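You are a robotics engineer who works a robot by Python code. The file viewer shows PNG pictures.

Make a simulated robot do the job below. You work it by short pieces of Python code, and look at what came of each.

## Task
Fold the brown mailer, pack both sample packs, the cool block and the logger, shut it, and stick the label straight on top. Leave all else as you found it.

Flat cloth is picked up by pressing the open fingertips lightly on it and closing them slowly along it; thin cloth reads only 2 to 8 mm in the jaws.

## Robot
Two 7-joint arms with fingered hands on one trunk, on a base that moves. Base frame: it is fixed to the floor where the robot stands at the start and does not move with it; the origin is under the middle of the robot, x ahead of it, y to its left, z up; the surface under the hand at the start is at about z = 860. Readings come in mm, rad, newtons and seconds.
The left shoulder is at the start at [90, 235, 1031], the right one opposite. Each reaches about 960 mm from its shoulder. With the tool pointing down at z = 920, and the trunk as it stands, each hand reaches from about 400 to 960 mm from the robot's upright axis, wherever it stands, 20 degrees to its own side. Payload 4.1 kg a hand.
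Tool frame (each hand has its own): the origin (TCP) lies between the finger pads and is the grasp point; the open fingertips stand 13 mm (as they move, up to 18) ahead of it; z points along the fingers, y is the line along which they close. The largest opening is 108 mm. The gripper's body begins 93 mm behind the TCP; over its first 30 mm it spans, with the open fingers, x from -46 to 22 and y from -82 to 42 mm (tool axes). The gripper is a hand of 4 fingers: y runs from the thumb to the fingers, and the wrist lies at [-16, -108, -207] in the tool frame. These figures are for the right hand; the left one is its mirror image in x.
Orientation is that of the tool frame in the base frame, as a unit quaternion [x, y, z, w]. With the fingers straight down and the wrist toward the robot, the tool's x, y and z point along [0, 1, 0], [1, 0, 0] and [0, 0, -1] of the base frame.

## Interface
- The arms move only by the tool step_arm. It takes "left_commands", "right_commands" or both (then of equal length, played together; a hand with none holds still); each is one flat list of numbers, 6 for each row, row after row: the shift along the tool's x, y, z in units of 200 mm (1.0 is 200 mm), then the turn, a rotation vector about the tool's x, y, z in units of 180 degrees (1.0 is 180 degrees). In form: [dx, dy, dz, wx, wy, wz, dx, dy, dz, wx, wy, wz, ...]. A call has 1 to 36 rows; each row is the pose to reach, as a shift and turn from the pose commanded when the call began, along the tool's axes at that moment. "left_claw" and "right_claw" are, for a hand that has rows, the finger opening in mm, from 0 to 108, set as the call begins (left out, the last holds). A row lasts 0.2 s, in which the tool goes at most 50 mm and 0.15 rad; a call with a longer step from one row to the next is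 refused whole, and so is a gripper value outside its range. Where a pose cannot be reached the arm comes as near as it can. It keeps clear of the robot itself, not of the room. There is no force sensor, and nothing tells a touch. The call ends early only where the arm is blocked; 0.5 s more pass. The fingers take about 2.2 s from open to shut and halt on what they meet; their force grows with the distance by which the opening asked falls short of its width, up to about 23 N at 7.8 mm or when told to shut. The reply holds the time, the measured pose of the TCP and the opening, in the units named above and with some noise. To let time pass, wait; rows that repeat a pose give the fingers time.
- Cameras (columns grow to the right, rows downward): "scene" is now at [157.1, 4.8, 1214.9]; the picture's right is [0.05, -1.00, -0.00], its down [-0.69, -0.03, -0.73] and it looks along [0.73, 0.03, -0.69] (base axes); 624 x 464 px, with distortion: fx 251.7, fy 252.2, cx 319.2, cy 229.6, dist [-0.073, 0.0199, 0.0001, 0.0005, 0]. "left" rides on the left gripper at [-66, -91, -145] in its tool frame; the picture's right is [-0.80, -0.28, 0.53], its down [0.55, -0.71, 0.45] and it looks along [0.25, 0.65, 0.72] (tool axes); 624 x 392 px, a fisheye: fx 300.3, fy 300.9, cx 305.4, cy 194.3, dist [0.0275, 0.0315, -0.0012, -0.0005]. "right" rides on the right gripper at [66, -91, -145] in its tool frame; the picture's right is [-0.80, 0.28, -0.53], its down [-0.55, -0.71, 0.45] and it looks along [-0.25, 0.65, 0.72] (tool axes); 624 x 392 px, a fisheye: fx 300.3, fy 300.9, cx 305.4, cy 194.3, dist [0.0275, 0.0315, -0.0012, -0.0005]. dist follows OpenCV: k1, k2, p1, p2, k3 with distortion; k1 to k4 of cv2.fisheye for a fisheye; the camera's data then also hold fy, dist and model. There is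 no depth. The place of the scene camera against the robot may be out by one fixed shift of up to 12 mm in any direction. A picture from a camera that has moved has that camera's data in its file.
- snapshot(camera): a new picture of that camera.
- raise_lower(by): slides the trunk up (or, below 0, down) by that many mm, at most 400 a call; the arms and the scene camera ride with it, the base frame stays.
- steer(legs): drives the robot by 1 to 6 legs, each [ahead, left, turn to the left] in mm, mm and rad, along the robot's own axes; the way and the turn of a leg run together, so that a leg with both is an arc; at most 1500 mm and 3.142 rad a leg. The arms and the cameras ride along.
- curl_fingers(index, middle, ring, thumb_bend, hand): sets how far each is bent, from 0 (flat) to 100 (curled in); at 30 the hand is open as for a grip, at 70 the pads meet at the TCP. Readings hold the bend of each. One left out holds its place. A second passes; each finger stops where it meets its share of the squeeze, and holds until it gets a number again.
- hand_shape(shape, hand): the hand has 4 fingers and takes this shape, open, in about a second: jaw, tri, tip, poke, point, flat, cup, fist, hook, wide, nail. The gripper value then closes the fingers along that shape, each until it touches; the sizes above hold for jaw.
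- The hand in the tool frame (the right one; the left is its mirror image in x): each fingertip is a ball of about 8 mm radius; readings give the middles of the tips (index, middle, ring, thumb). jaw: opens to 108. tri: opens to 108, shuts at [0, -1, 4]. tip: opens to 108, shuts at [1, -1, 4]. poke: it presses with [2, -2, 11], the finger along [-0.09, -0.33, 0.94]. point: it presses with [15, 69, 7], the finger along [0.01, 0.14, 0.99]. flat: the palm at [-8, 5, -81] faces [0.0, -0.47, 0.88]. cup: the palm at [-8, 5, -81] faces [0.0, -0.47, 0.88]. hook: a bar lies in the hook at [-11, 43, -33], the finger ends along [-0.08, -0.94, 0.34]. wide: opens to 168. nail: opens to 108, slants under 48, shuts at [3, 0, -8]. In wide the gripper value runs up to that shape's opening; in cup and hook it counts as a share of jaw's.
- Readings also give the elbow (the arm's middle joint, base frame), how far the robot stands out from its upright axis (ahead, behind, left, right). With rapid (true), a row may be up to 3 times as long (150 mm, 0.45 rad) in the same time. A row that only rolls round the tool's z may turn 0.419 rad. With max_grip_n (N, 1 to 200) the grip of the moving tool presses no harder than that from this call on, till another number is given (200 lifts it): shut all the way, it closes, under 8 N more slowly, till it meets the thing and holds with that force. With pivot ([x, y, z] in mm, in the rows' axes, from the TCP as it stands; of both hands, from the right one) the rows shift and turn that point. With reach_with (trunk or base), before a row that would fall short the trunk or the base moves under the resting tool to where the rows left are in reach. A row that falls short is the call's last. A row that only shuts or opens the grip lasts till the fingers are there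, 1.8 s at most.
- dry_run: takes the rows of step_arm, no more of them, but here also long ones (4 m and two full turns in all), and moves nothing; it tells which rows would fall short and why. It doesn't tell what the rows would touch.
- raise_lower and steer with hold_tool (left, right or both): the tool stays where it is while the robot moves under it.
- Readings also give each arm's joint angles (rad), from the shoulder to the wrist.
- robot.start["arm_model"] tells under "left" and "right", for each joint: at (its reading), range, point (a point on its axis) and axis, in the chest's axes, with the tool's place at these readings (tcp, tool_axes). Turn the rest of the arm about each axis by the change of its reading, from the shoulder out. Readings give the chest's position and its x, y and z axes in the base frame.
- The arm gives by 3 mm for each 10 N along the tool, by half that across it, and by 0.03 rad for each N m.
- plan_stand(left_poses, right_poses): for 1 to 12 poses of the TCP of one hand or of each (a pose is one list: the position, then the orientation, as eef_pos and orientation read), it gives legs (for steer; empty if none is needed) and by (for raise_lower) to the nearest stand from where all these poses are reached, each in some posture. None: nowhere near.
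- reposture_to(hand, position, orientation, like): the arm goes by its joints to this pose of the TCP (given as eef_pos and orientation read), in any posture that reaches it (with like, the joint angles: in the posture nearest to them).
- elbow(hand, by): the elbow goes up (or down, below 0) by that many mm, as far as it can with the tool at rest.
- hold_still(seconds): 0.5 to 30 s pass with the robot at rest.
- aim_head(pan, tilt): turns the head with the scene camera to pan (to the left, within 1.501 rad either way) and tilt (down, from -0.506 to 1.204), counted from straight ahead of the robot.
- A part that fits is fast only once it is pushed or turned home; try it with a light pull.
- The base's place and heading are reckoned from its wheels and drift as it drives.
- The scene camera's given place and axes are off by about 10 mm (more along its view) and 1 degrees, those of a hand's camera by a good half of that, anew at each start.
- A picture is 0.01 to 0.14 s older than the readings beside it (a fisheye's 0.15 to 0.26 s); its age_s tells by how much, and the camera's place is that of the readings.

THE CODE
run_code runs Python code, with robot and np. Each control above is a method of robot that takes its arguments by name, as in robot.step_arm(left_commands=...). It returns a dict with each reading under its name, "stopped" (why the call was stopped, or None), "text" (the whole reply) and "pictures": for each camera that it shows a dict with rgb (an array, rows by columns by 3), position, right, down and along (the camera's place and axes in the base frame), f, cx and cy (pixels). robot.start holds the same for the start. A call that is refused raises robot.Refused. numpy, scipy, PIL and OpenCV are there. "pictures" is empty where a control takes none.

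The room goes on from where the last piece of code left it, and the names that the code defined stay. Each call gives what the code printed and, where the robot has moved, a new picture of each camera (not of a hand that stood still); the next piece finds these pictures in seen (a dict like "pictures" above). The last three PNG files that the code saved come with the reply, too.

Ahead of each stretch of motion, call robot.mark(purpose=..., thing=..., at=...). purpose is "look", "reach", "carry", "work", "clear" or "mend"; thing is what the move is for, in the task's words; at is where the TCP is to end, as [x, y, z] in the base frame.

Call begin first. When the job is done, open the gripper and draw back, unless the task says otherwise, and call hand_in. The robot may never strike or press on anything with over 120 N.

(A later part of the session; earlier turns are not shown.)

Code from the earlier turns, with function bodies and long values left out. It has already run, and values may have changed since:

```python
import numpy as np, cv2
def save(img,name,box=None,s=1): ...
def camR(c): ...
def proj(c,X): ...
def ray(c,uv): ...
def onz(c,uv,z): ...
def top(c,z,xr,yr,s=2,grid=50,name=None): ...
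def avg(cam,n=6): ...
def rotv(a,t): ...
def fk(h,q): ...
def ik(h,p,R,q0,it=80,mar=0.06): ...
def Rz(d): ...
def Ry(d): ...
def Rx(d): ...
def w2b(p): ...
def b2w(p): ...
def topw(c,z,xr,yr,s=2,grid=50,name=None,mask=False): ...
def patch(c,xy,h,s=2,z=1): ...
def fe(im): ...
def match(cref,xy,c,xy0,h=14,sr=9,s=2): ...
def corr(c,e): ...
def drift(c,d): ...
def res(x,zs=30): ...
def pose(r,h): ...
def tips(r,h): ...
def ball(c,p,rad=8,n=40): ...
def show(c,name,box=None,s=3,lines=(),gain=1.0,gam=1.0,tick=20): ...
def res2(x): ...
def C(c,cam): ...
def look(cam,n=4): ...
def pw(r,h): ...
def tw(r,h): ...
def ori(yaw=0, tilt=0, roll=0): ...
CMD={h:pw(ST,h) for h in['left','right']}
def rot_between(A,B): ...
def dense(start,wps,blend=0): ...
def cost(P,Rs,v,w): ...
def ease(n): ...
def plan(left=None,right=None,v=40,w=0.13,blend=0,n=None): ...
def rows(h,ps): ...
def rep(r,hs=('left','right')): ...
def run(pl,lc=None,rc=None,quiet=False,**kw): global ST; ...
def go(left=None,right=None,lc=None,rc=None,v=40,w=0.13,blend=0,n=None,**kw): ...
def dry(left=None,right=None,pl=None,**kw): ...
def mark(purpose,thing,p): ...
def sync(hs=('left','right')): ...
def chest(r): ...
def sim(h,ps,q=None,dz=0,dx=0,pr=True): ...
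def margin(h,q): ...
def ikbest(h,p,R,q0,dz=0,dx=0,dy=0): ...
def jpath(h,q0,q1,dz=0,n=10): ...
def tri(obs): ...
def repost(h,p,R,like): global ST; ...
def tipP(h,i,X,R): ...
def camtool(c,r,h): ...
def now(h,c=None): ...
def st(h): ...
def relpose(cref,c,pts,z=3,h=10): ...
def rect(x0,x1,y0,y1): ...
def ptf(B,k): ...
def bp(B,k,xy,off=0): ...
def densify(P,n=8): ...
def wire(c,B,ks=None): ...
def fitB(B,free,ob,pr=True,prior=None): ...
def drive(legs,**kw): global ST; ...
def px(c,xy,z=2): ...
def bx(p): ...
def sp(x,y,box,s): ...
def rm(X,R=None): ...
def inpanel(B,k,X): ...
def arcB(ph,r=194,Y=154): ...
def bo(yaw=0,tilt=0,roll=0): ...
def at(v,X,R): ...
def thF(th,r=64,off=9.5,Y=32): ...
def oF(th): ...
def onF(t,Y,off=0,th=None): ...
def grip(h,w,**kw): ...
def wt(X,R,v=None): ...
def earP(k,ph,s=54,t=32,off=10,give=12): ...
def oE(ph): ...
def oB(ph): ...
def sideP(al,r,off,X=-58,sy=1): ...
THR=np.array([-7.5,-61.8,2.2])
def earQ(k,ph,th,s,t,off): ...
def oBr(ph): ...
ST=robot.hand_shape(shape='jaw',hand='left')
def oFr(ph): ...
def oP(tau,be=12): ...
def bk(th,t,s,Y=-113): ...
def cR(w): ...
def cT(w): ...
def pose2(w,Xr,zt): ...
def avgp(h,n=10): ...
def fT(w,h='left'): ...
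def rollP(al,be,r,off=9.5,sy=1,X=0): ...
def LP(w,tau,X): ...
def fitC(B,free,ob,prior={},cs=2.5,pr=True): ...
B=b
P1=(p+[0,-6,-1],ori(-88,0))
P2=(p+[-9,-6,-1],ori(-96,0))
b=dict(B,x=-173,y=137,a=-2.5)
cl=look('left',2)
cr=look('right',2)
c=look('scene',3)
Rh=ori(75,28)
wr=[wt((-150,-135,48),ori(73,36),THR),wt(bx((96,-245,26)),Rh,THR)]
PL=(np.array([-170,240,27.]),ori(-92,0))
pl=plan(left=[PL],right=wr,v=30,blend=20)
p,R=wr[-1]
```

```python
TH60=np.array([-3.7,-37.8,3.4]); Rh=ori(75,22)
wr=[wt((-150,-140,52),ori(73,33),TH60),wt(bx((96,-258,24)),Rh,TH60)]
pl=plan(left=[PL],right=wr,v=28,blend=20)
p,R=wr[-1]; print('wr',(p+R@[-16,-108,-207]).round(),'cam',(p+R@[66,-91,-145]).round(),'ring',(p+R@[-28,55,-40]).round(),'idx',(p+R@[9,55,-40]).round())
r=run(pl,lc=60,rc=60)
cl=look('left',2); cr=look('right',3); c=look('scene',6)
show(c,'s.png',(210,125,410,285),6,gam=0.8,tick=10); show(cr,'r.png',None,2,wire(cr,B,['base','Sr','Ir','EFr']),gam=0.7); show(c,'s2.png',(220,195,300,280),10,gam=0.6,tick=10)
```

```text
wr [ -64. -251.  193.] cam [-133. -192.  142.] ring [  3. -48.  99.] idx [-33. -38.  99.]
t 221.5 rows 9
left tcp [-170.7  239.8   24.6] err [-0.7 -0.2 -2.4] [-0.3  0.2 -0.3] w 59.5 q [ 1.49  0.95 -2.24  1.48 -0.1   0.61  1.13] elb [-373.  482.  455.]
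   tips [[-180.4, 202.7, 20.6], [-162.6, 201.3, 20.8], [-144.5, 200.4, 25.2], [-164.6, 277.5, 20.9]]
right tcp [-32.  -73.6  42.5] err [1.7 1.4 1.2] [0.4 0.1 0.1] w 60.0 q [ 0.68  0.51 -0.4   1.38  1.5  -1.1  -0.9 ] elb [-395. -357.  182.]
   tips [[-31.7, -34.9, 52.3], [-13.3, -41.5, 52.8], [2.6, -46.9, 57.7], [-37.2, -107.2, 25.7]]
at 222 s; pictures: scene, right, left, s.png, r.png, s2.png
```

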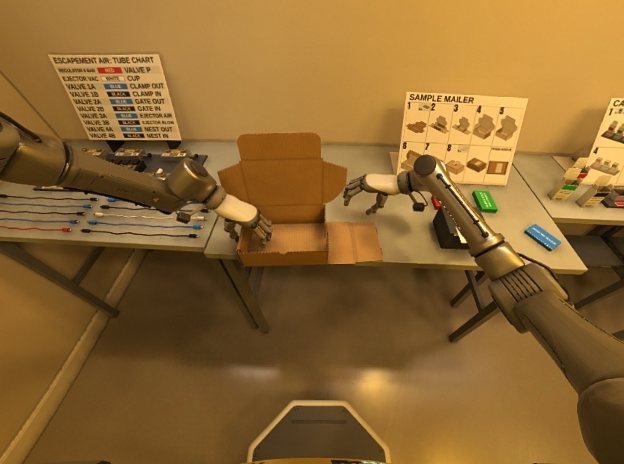

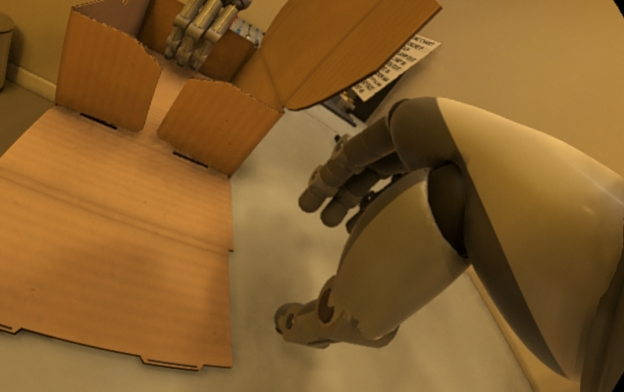

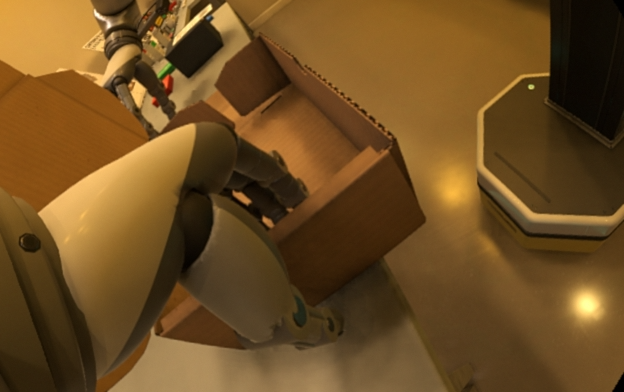

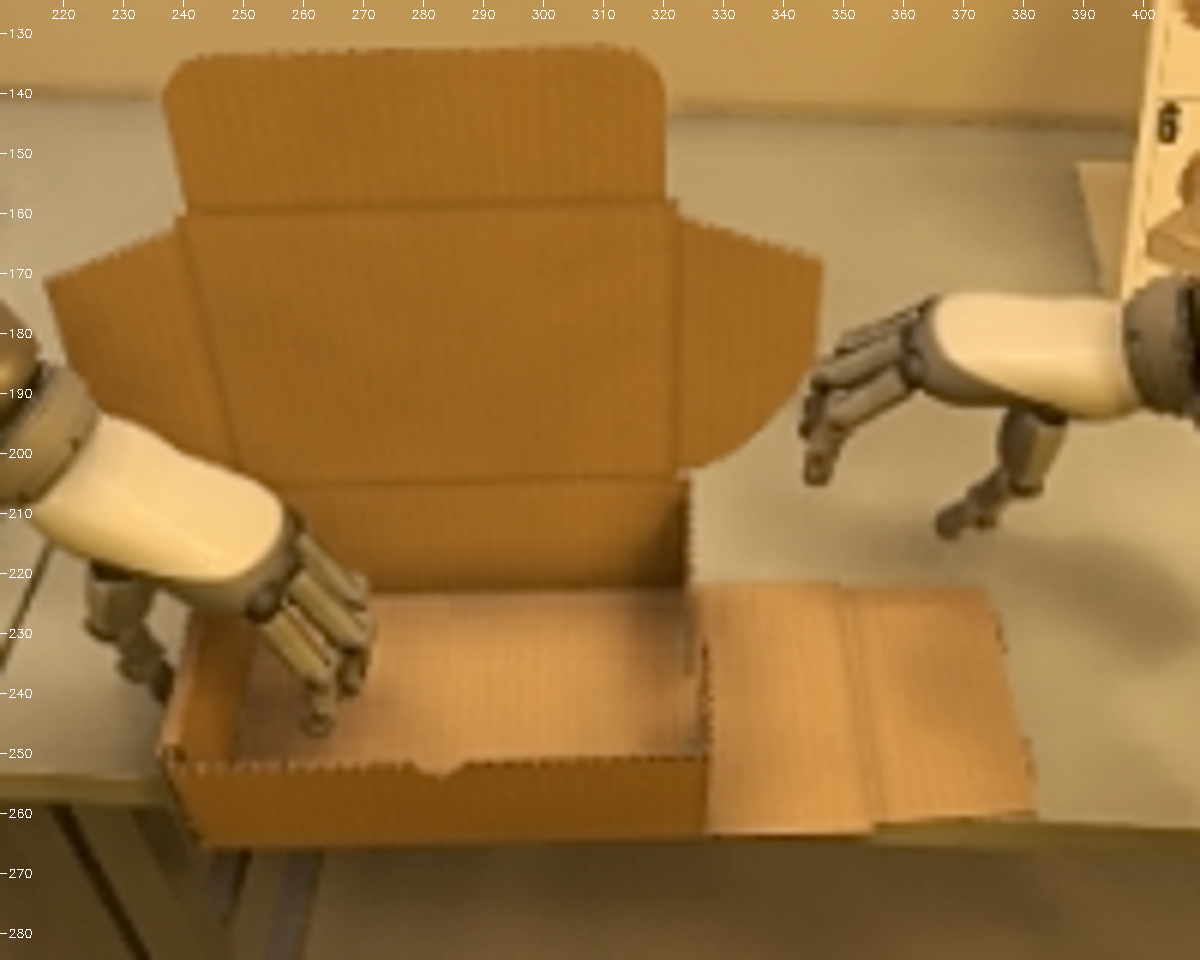

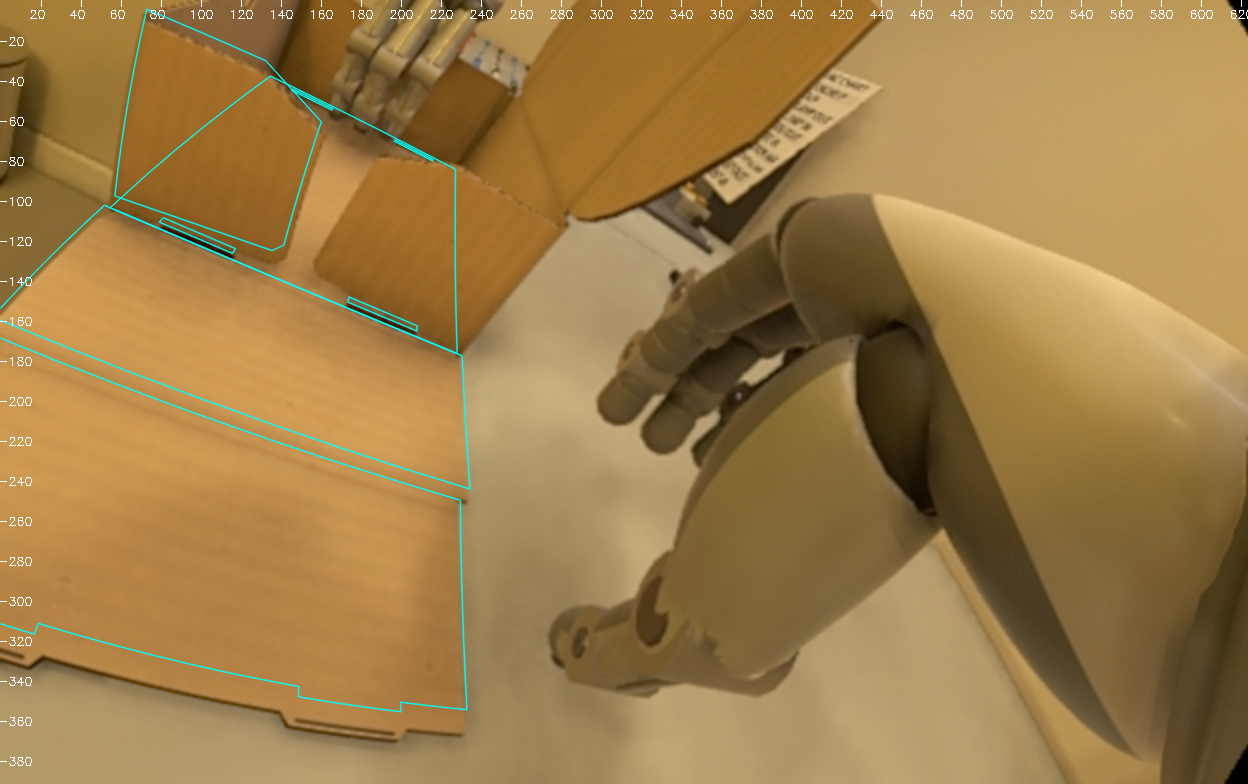

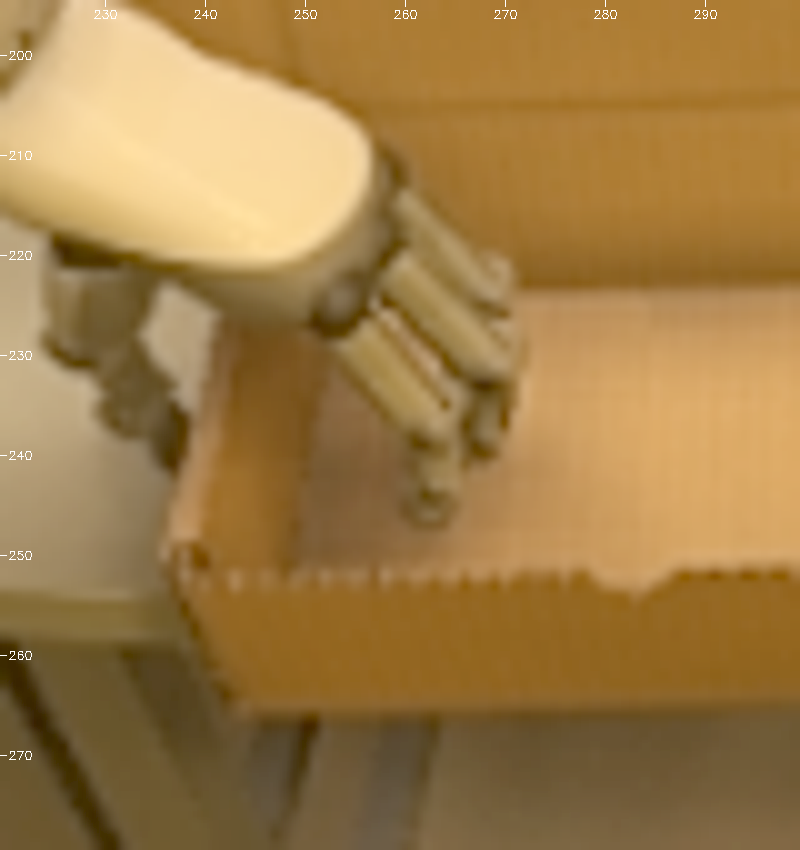

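```python
wr=[wt((-42,-108,7),Rh,TH60),wt((-56,-108,6.3),Rh,TH60),wt((-103,-116,6.3),Rh,TH60)]
mark('mend','right side panel of the mailer',wr[-1][0])
r=go(right=wr,v=13)
cl=look('left',2); cr=look('right',3); c=look('scene',6)
b=dict(B,x=-161,y=138,a=-4.5)
show(c,'s.png',(210,125,410,285),6,wire(c,b,['base','F','L','Ir','Sr']),gam=0.8,tick=10); show(cr,'r.png',None,2,wire(cr,b,['base','Sr','Ir','EFr']),gam=0.7)
```

```text
t 223.3 rows 7
right tcp [-96.7 -83.4  27.7] err [ 1.2 -0.9  4.1] [ 0.3 -0.1  0.1] w 59.7 q [ 0.51  0.57 -0.41  1.64  1.44 -1.07 -0.81] elb [-448. -389.  152.]
   tips [[-96.3, -44.6, 37.3], [-78.0, -51.2, 38.0], [-62.1, -56.6, 42.9], [-101.8, -115.8, 11.0]]
at 223 s; pictures: scene, right, s.png, r.png
```

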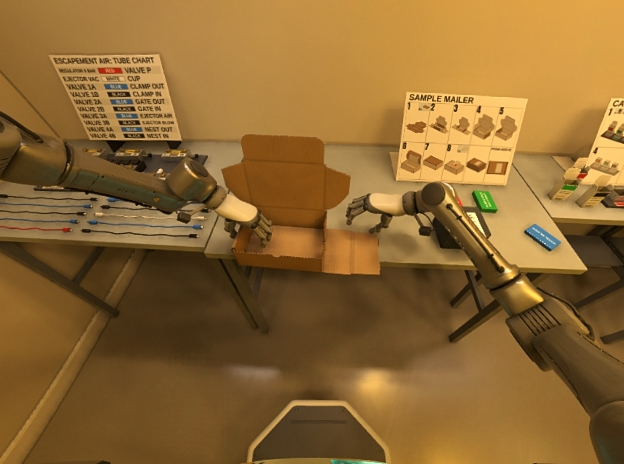

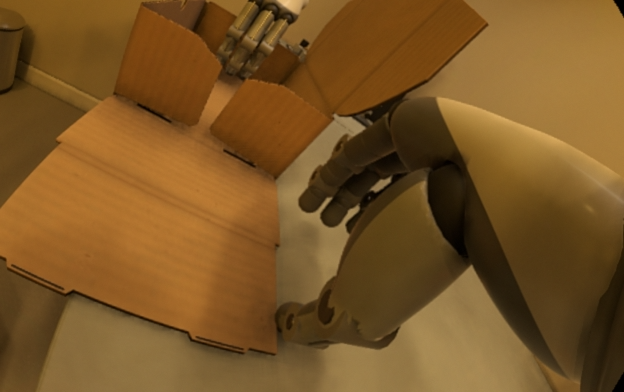

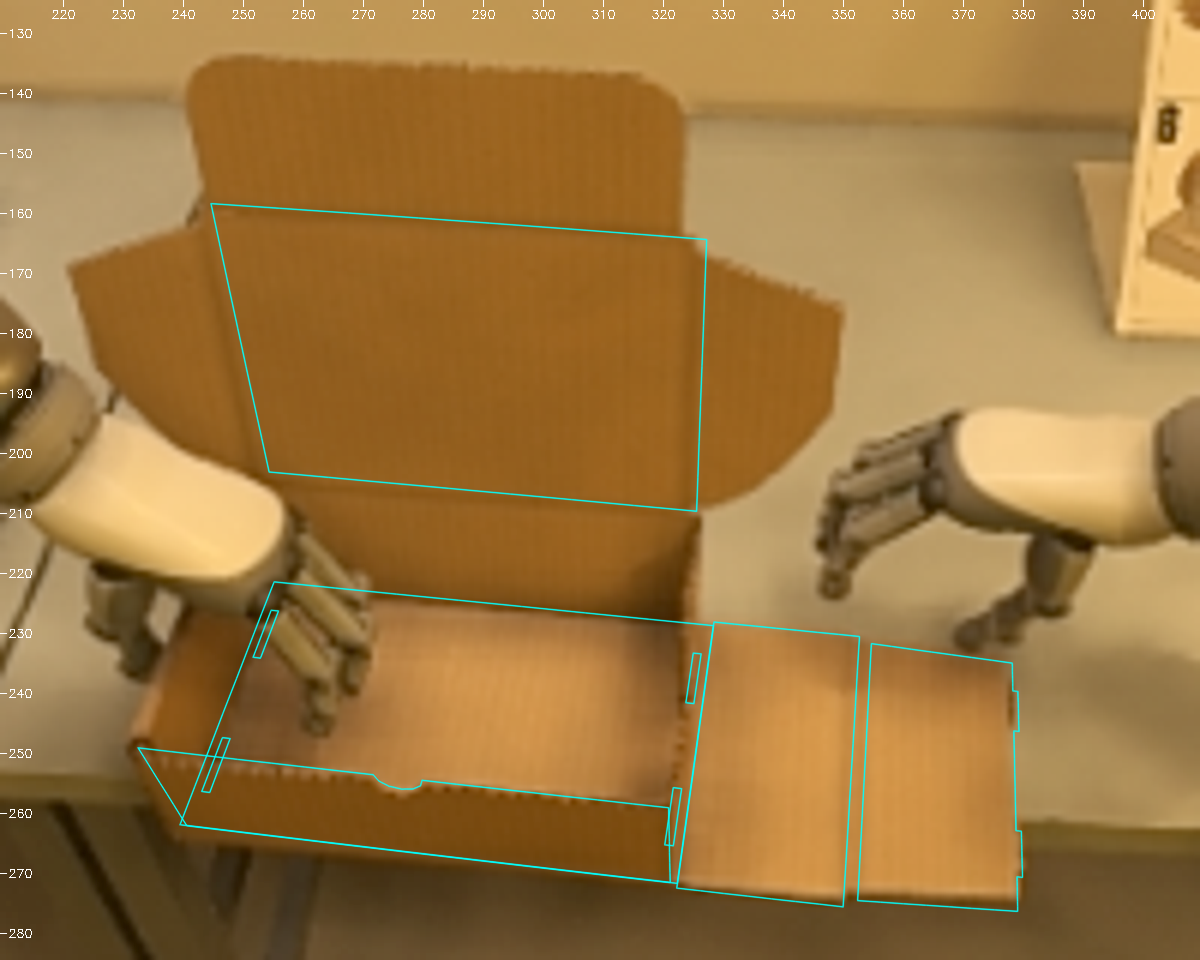

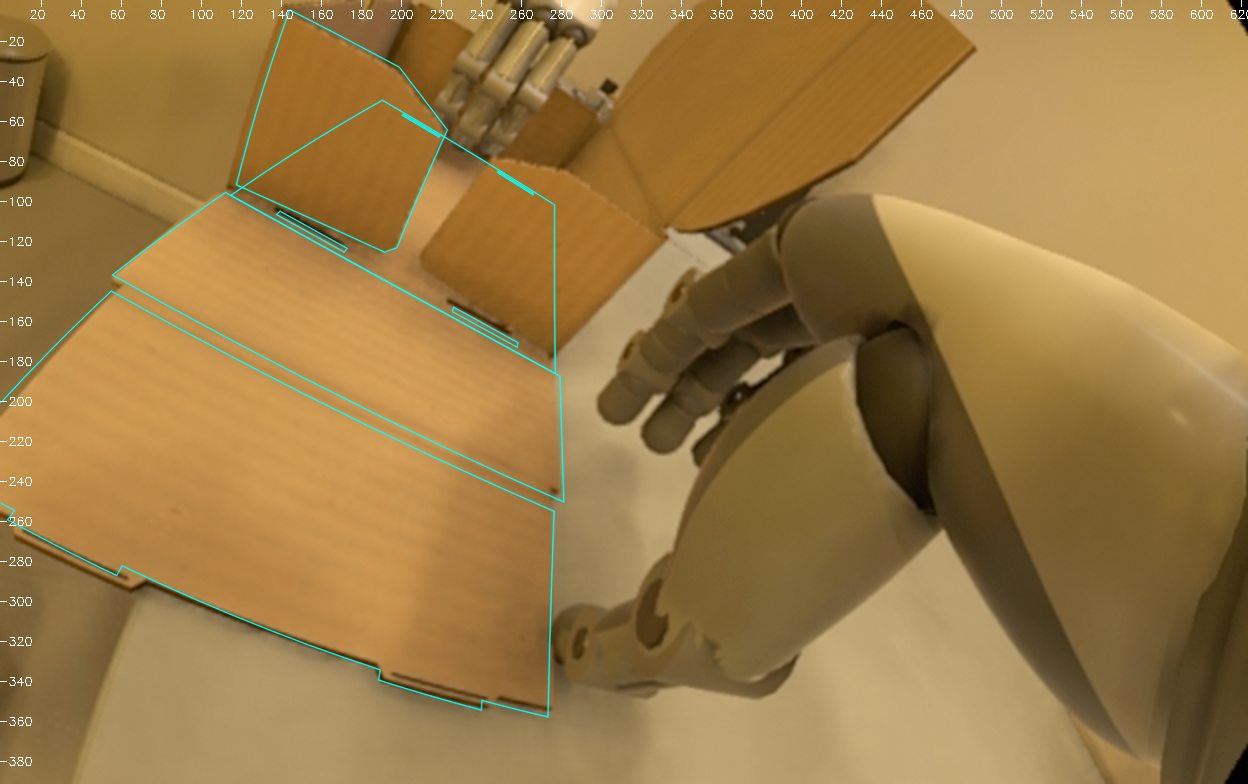

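```python
ob=[(c,'T',(370,0),(283,135.3)),(c,'Wr',(272,-172),(350,175.5)),(c,'Wl',(272,172),(220.5,169)),(c,'B',(154,-114.7),(326.3,210.5)),(c,'F',(-152.5,114.7),(232.5,251.5)),(c,'F',(-77,114.7),(239.7,264.3)),(c,'Sr',(-79.5,-118),(322,271)),(c,'Sr',(-79.5,-193.5),(350,273.7)),(c,'Ir',(-72,-271.8),(379,274.3)),
(cr,'Sr',(-79.5,-118),(112,96)),(cr,'Sr',(-79.5,-193.5),(55.5,139)),(cr,'Ir',(72,-271.8),(275,353)),(cr,'Sr',(79.5,-193.5),(279,244)),(cr,'Ir',(-29,-274.3),(65,293)),(cr,'B',(154,-114.7),(332,115)),(cr,'EBr',(135,-186),(247,78)),(cr,'EBr',(83,-184),(209.5,131)),(cr,'EFr',(-135,-186),(221.5,66)),(cr,'EFr',(-83,-184),(194.5,125))]
B=fitC(dict(b,a=-2),['x','y','a','B','F','EFr','EBr'],ob)
print(bp(B,'Ir',(-72,-271.8)),b2w(onz(cr,(70,295),860)),b2w(onz(cr,(37,390),860)))
def oS(al): return bo(np.interp(al,[0,90],[72,80]),np.interp(al,[0,100],[45,38]))
wr=[wt((-112,-135,30),ori(74,26),TH60),wt(bx((-50,-298,38)),oS(0),TH60),wt(bx((-55,-297,9)),oS(0),TH60)]
PL=(bx((-8,100,9.5)),bo(-90,-2))
pl=plan(left=[(PL[0]+[0,0,12],PL[1]),PL],right=wr,v=30,blend=15); r=dry(pl=pl)
p,R=wt(bx((-55,-284,-12)),oS(0),TH60); print('wr',(p+R@[-16,-108,-207]).round(),'cam',(p+R@[66,-91,-145]).round(),'body',(p+R@[-46,-82,-110]).round(),'ring',(p+R@[-28,40,0]).round())
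```

```text
{'x': -165.4, 'y': 140.4, 'a': -2.6, 'B': 85.8, 'F': 84.9, 'EFr': 88.6, 'EBr': 95.2} z 1.8 cam [('scene', array([-1.9, -0. , -0.9])), ('right', array([1.9, 0. , 1.4]))] res [-2.7  0.5  0.2  0.7  0.1  0.   0.2 -1.1 -0.5 -1.1  0.2 -0.4  0.5  1.   0.3  0.6  0.1 -0.1 -3.3  0.  -0.8  0.4  1.2 -1.   1.1  2.7 -0.1 -3.4  0.6  1.8 -0.5  1.5  2.5
 -0.1 -0.1  0.2 -2.2 -1.1]
[-249.62 -127.86    1.8 ] [[-205.99 -133.51    0.  ]] [[-205.71 -172.17    0.  ]]
7 every row is in reach
left fingertips at the last pose, as now bent (base frame): [[367.0, 495.0, 863.0], [385.0, 497.0, 863.0], [402.0, 499.0, 867.0], [369.0, 572.0, 867.0]]
right fingertips at the last pose, as now bent (base frame): [[375.0, 190.0, 922.0], [392.0, 186.0, 922.0], [409.0, 180.0, 926.0], [378.0, 135.0, 870.0]]
wr [-291. -331.   87.] cam [-349. -250.   55.] body [-233. -260.   37.] ring [-192. -100.   45.]
at 223 s; pictures: scene
```

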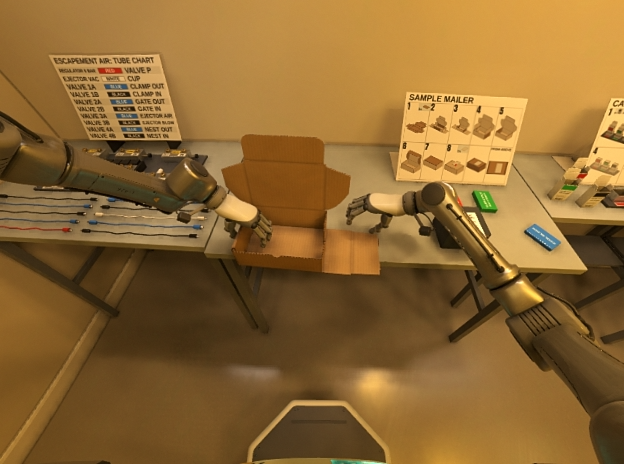

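```python
PL=(bx((-8,106,11.5)),bo(-90,-2))
mark('reach','right side wall of the mailer',wr[-1][0])
pl=plan(left=[(PL[0]+[0,0,12],PL[1]),PL],right=wr,v=30,blend=15)
r=run(pl)
cl=look('left',2); cr=look('right',3); c=look('scene',4)
show(c,'s.png',(210,125,410,285),6,wire(c,B,['base','F','L','Ir','Sr']),gam=0.8,tick=10); show(cr,'r.png',None,2,wire(cr,B,['base','Sr','Ir','EFr']),gam=0.7)
```

```text
t 225.2 rows 7
left tcp [-167.   243.8   14.9] err [ 1.7 -2.9  3.4] [-1.2  0.1 -0.2] w 59.4 q [ 1.48  0.93 -2.25  1.44 -0.11  0.62  1.13] elb [-367.  477.  448.]
   tips [[-178.6, 207.4, 10.8], [-158.3, 206.2, 10.5], [-141.2, 204.2, 14.7], [-160.6, 281.5, 11.9]]
right tcp [-230.4 -129.6   38.5] err [-1.7  0.1  0.4] [ 0.1 -0.  -0.1] w 61.4 q [ 0.01  0.57 -0.11  1.98  1.76 -0.94 -1.09] elb [-629. -428.   96.]
   tips [[-228.5, -97.3, 62.0], [-211.0, -105.8, 61.9], [-196.3, -114.5, 66.0], [-234.9, -155.3, 8.6]]
at 225 s; pictures: scene, right, left, s.png, r.png
```

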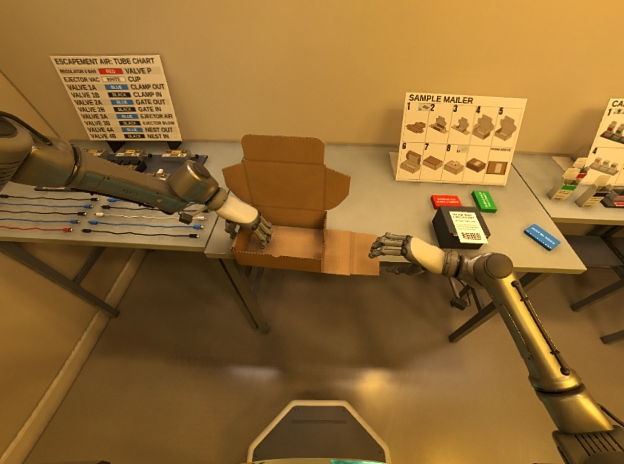

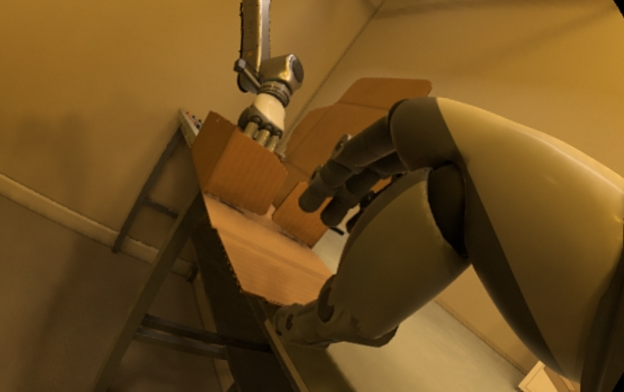

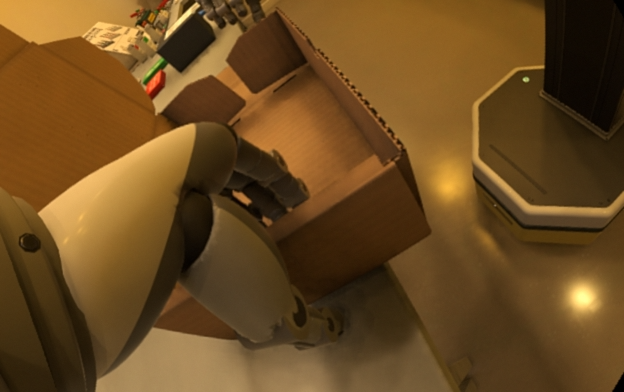

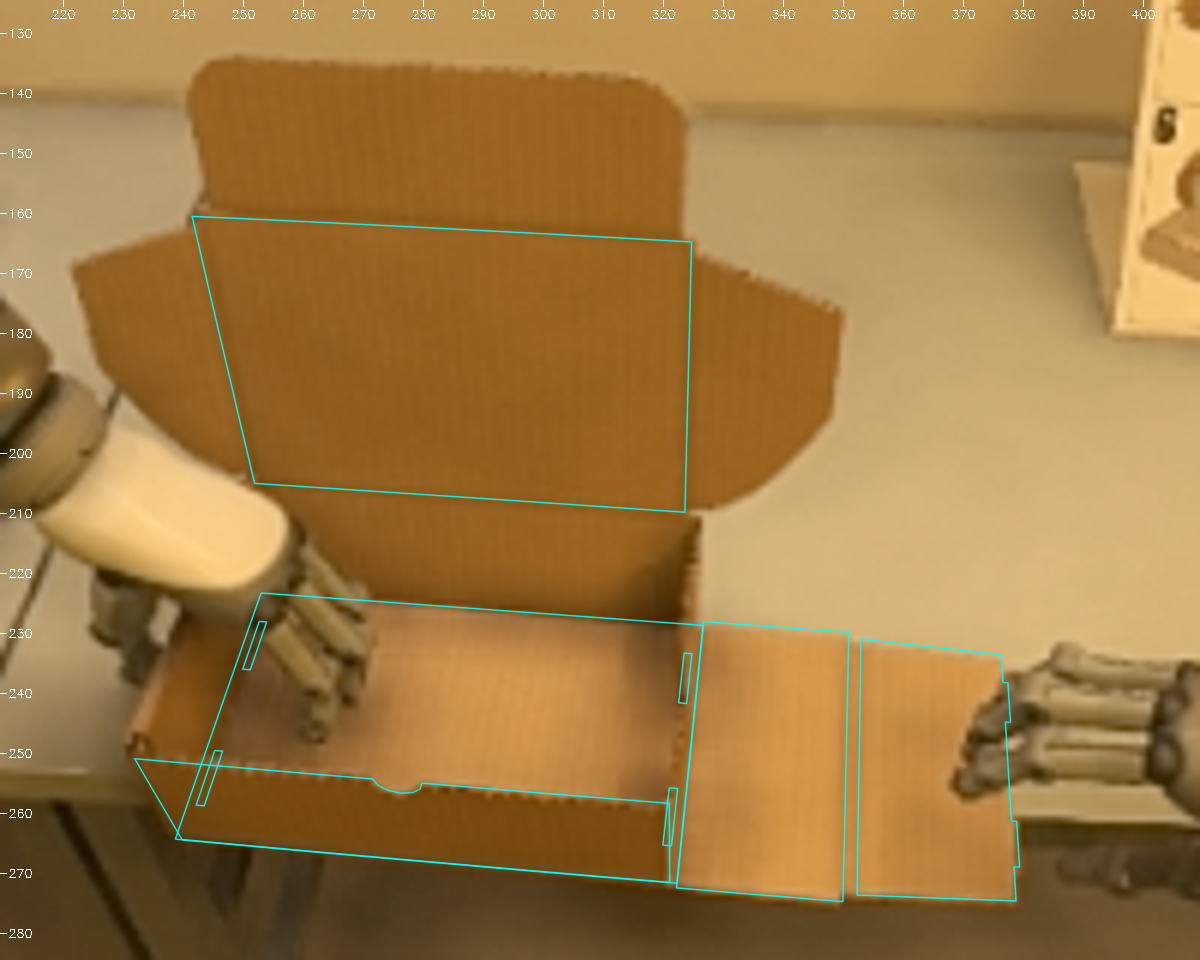

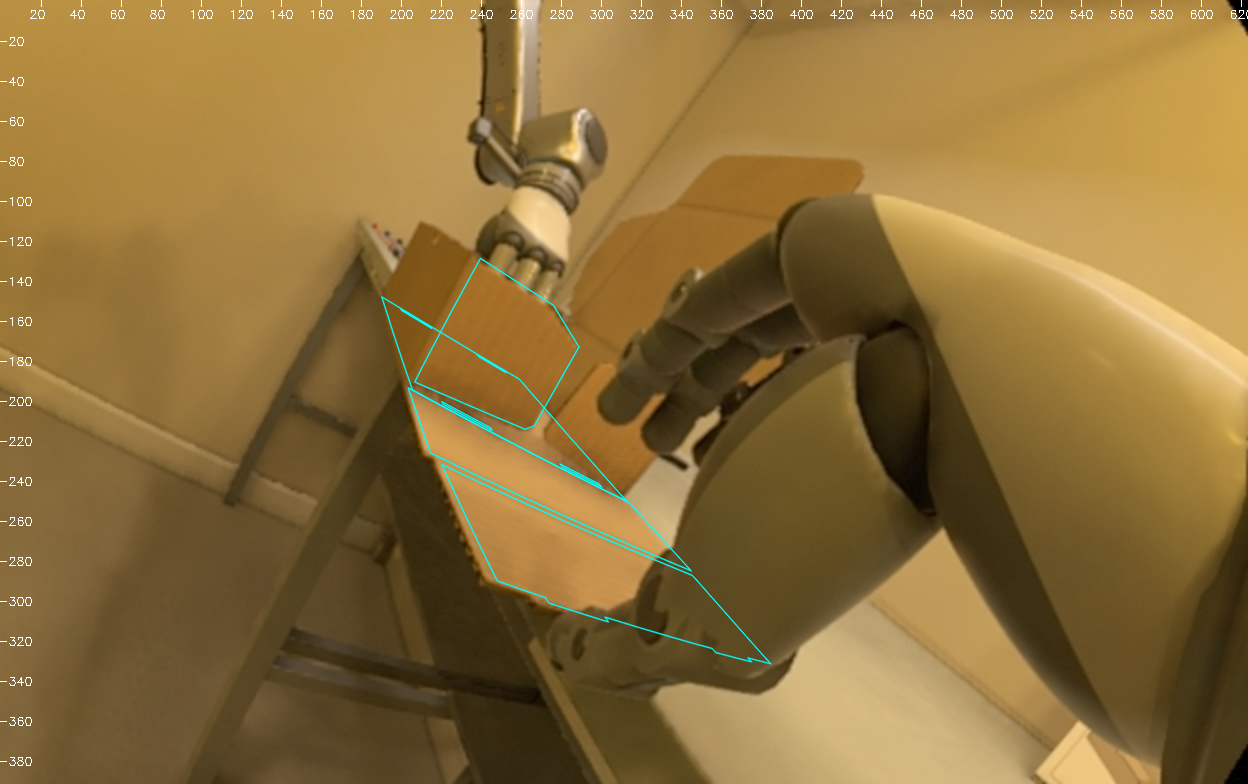

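```python
ws=[wt(bx((-55,-285,-11)),oS(0),TH60),wt(sideP(0,148,17,-55,-1),oS(0),TH60)]+[wt(sideP(al,np.interp(al,[0,45],[146,137]),np.interp(al,[0,35],[16,10]),-55,-1),oS(al),TH60) for al in range(7,99,7)]
mark('work','right side wall of the mailer',ws[-1][0])
r=go(right=ws[:9],v=24)
cl=look('left',2); c=look('scene',3)
b=dict(B,Sr=46,Pr=3,Ir=3)
show(c,'s.png',(210,125,410,285),6,wire(c,b,['base','F','L','Ir','Sr']),gam=0.8,tick=10); show(cl,'l.png',(100,0,400,200),4,wire(cl,b,['base','Sr','Ir','EFr','EBr']),gam=0.7)
```

```text
t 227.6 rows 9
right tcp [-228.8  -46.6  126.7] err [-2.4 -0.3  0.4] [ 0.3 -0.1 -0.2] w 60.0 q [ 0.18  0.56 -0.26  2.19  1.46 -0.92 -0.65] elb [-569. -415.  105.]
   tips [[-228.9, -13.1, 148.4], [-210.8, -20.3, 148.4], [-195.5, -27.6, 152.7], [-232.5, -73.2, 98.7]]
at 228 s; pictures: scene, right, s.png, l.png
```

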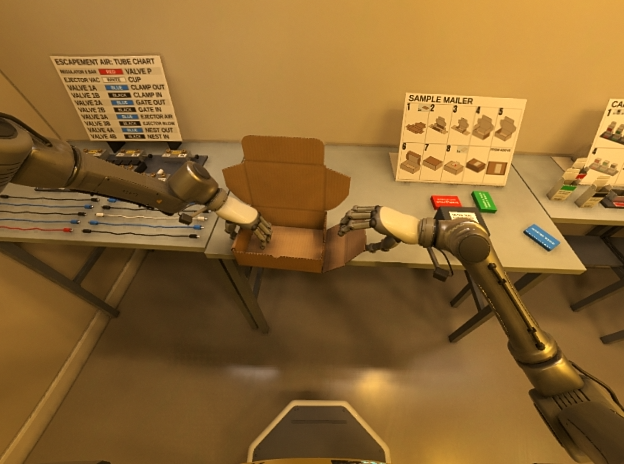

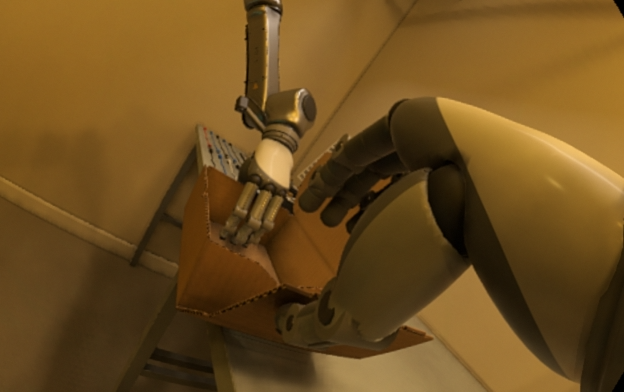

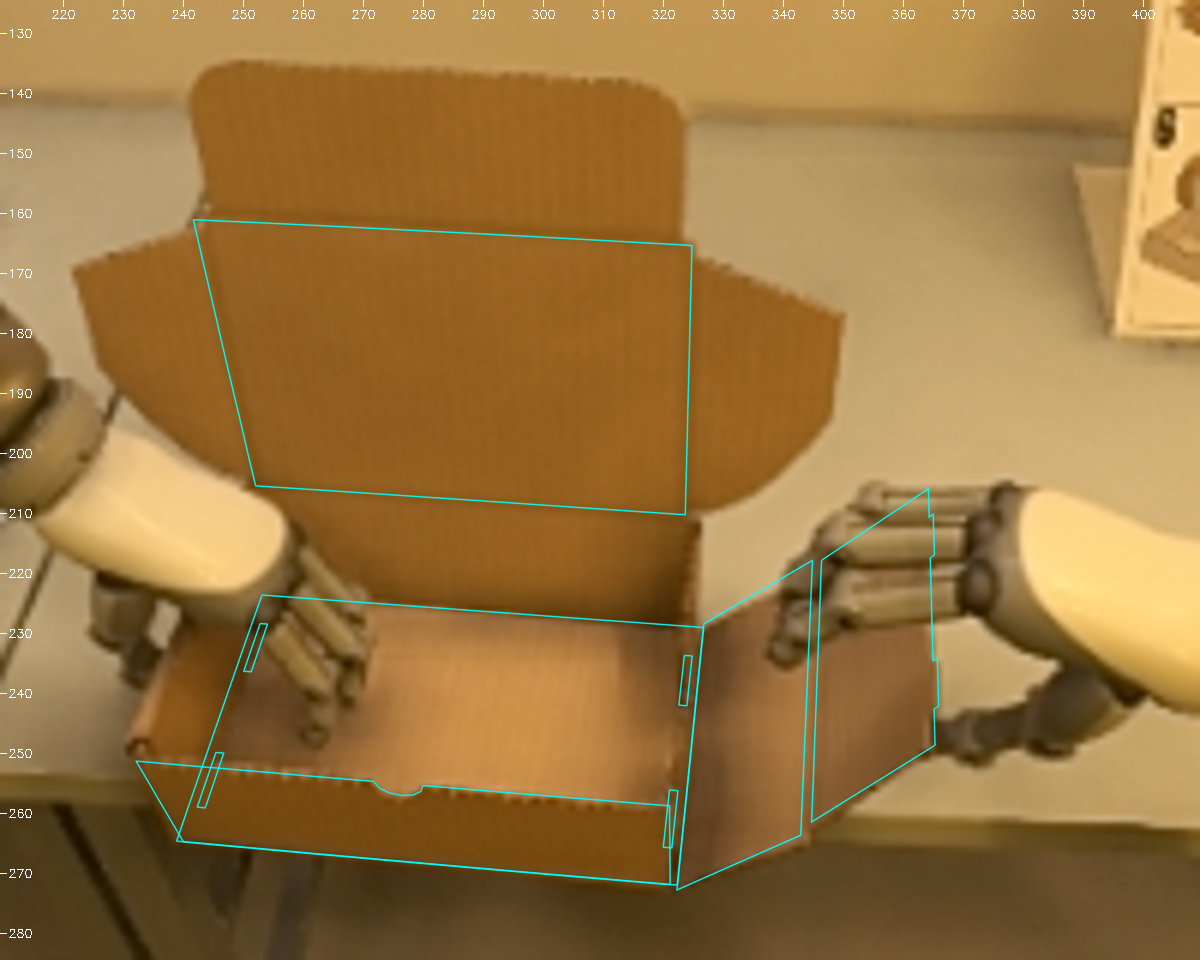

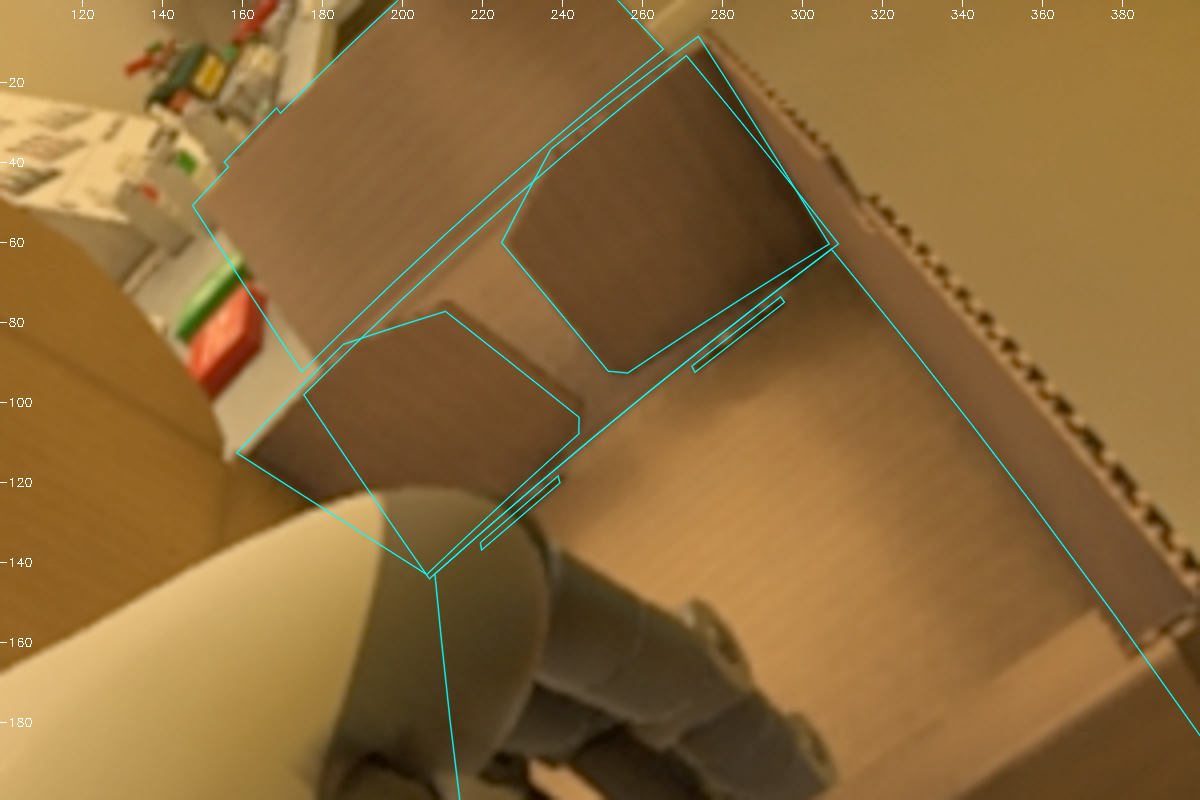

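```python
def RP(w,tau,X): return at(fT(w,'right'),X,bo(90,tau))
r=go(right=ws[9:],v=24)
cl=look('left',2); b=dict(B,Sr=91,Pr=6,Ir=6); show(cl,'l0.png',(100,0,400,200),3,wire(cl,b,['base','Sr','Ir','EFr','EBr']),gam=0.7)
w2=[wt(sideP(84,141,10,-55,-1),oS(90),TH60),wt(sideP(68,152,10,-55,-1),bo(82,38),TH60),wt(sideP(62,180,12,-45,-1),bo(85,37),TH60),RP(90,36,(-4,-240,172)),RP(90,38,(-4,-262,140)),RP(90,39,rollP(46,3,64,24,-1,-4))]
pl=plan(right=w2,v=32,blend=15); r=dry(pl=pl)
for p,R in pl['right']: print('f',(p+R@fT(85,'right')).round(),'th',(p+R@[-6,-50,3]).round(),'wr',(p+R@[-16,-108,-207]).round(),'body',(p+R@[-46,-82,-110]).round())
print(bp(dict(B,Sr=46,Pr=2,Ir=2),'Ir',(0,-274)))
```

```text
t 229.2 rows 6
right tcp [-224.9   62.1  166.9] err [-2.   0.2  2. ] [ 0.4 -0.1 -0.2] w 59.5 q [ 0.39  0.42 -0.45  2.19  1.16 -0.98 -0.37] elb [-488. -345.  105.]
   tips [[-226.9, 96.7, 186.7], [-208.4, 90.7, 186.8], [-192.6, 84.6, 191.2], [-227.2, 33.7, 140.5]]
12 every row is in reach
right fingertips at the last pose, as now bent (base frame): [[402.0, 189.0, 944.0], [420.0, 190.0, 944.0], [438.0, 191.0, 948.0], [423.0, 131.0, 897.0]]
f [-204.   90.  194.] th [-226.   14.  132.] wr [-254. -160.  261.] body [-207.  -88.  201.]
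f [-206.   68.  195.] th [-227.   -9.  133.] wr [-255. -183.  261.] body [-209. -111.  201.]
f [-208.   38.  194.] th [-228.  -39.  132.] wr [-252. -213.  262.] body [-207. -140.  201.]
f [-207.   11.  201.] th [-223.  -68.  141.] wr [-240. -241.  273.] body [-198. -167.  211.]
f [-201.  -17.  202.] th [-214.  -97.  142.] wr [-225. -269.  276.] body [-185. -194.  214.]
f [-194.  -44.  192.] th [-206. -124.  133.] wr [-212. -296.  267.] body [-175. -221.  204.]
f [-188.  -71.  182.] th [-197. -152.  123.] wr [-200. -323.  258.] body [-164. -247.  195.]
f [-182.  -98.  170.] th [-189. -179.  112.] wr [-188. -350.  248.] body [-154. -273.  184.]
f [-181. -117.  148.] th [-189. -197.   87.] wr [-187. -371.  219.] body [-153. -293.  158.]
f [-181. -112.  120.] th [-188. -191.   58.] wr [-186. -368.  187.] body [-153. -288.  127.]
f [-180. -101.  101.] th [-188. -180.   39.] wr [-186. -357.  166.] body [-152. -277.  107.]
f [-180.  -96.   92.] th [-188. -174.   29.] wr [-186. -352.  156.] body [-152. -272.   97.]
[-175.46  -81.71  117.63]
at 229 s; pictures: scene, right, l0.png
```

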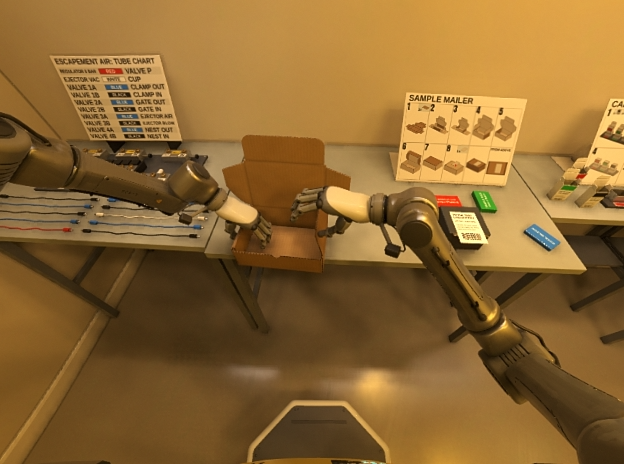

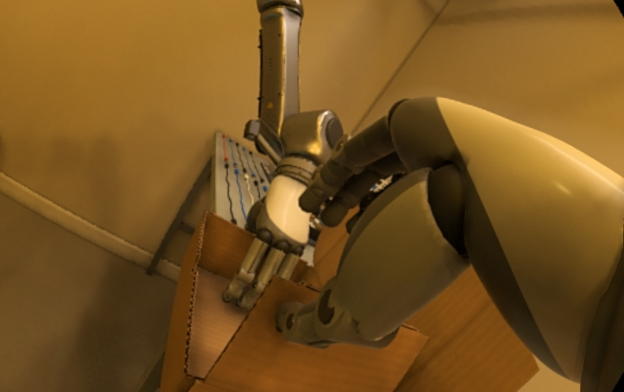

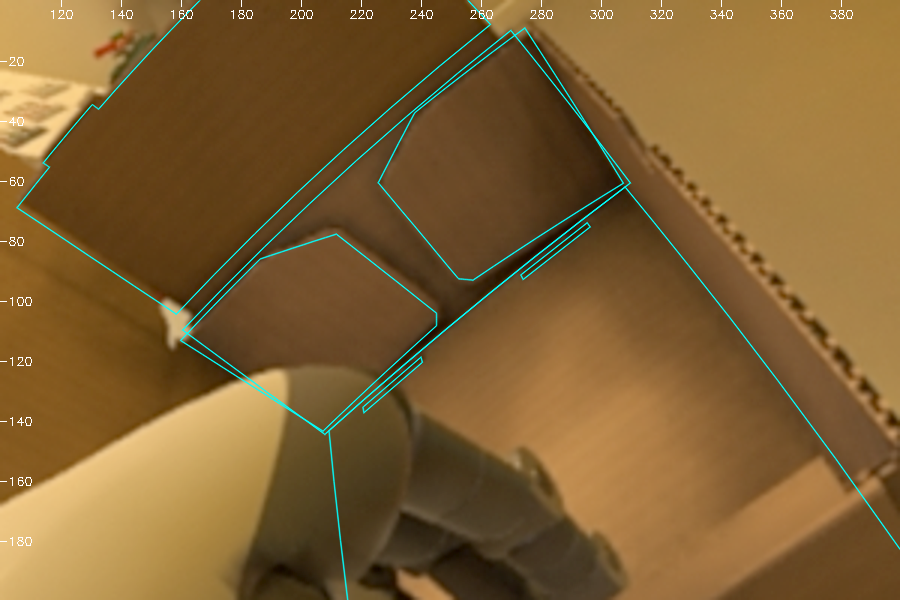

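```python
mark('reach','right inner wall of the mailer',w2[-1][0])
r=run(pl,rc=90)
cl=look('left',2); c=look('scene',3); b=dict(B,Sr=45,Pr=2,Ir=2)
show(c,'s.png',(210,125,430,285),5.4,wire(c,b,['base','F','L','Ir','Sr']),gam=0.8,tick=10); show(cl,'l.png',(100,0,400,200),3,wire(cl,b,['base','Sr','Ir','EFr','EBr']),gam=0.7)
```

```text
t 232.6 rows 12
right tcp [-192.2 -138.    63.6] err [-0.2 -0.8  0.5] [ 0.1  0.1 -0. ] w 90.5 q [ 0.3   0.63 -0.14  1.73  1.9  -1.28 -1.15] elb [-520. -433.  132.]
   tips [[-199.0, -94.0, 92.9], [-181.9, -93.9, 93.2], [-163.6, -98.3, 96.7], [-187.9, -176.8, 27.9]]
at 233 s; pictures: scene, right, s.png, l.png
```

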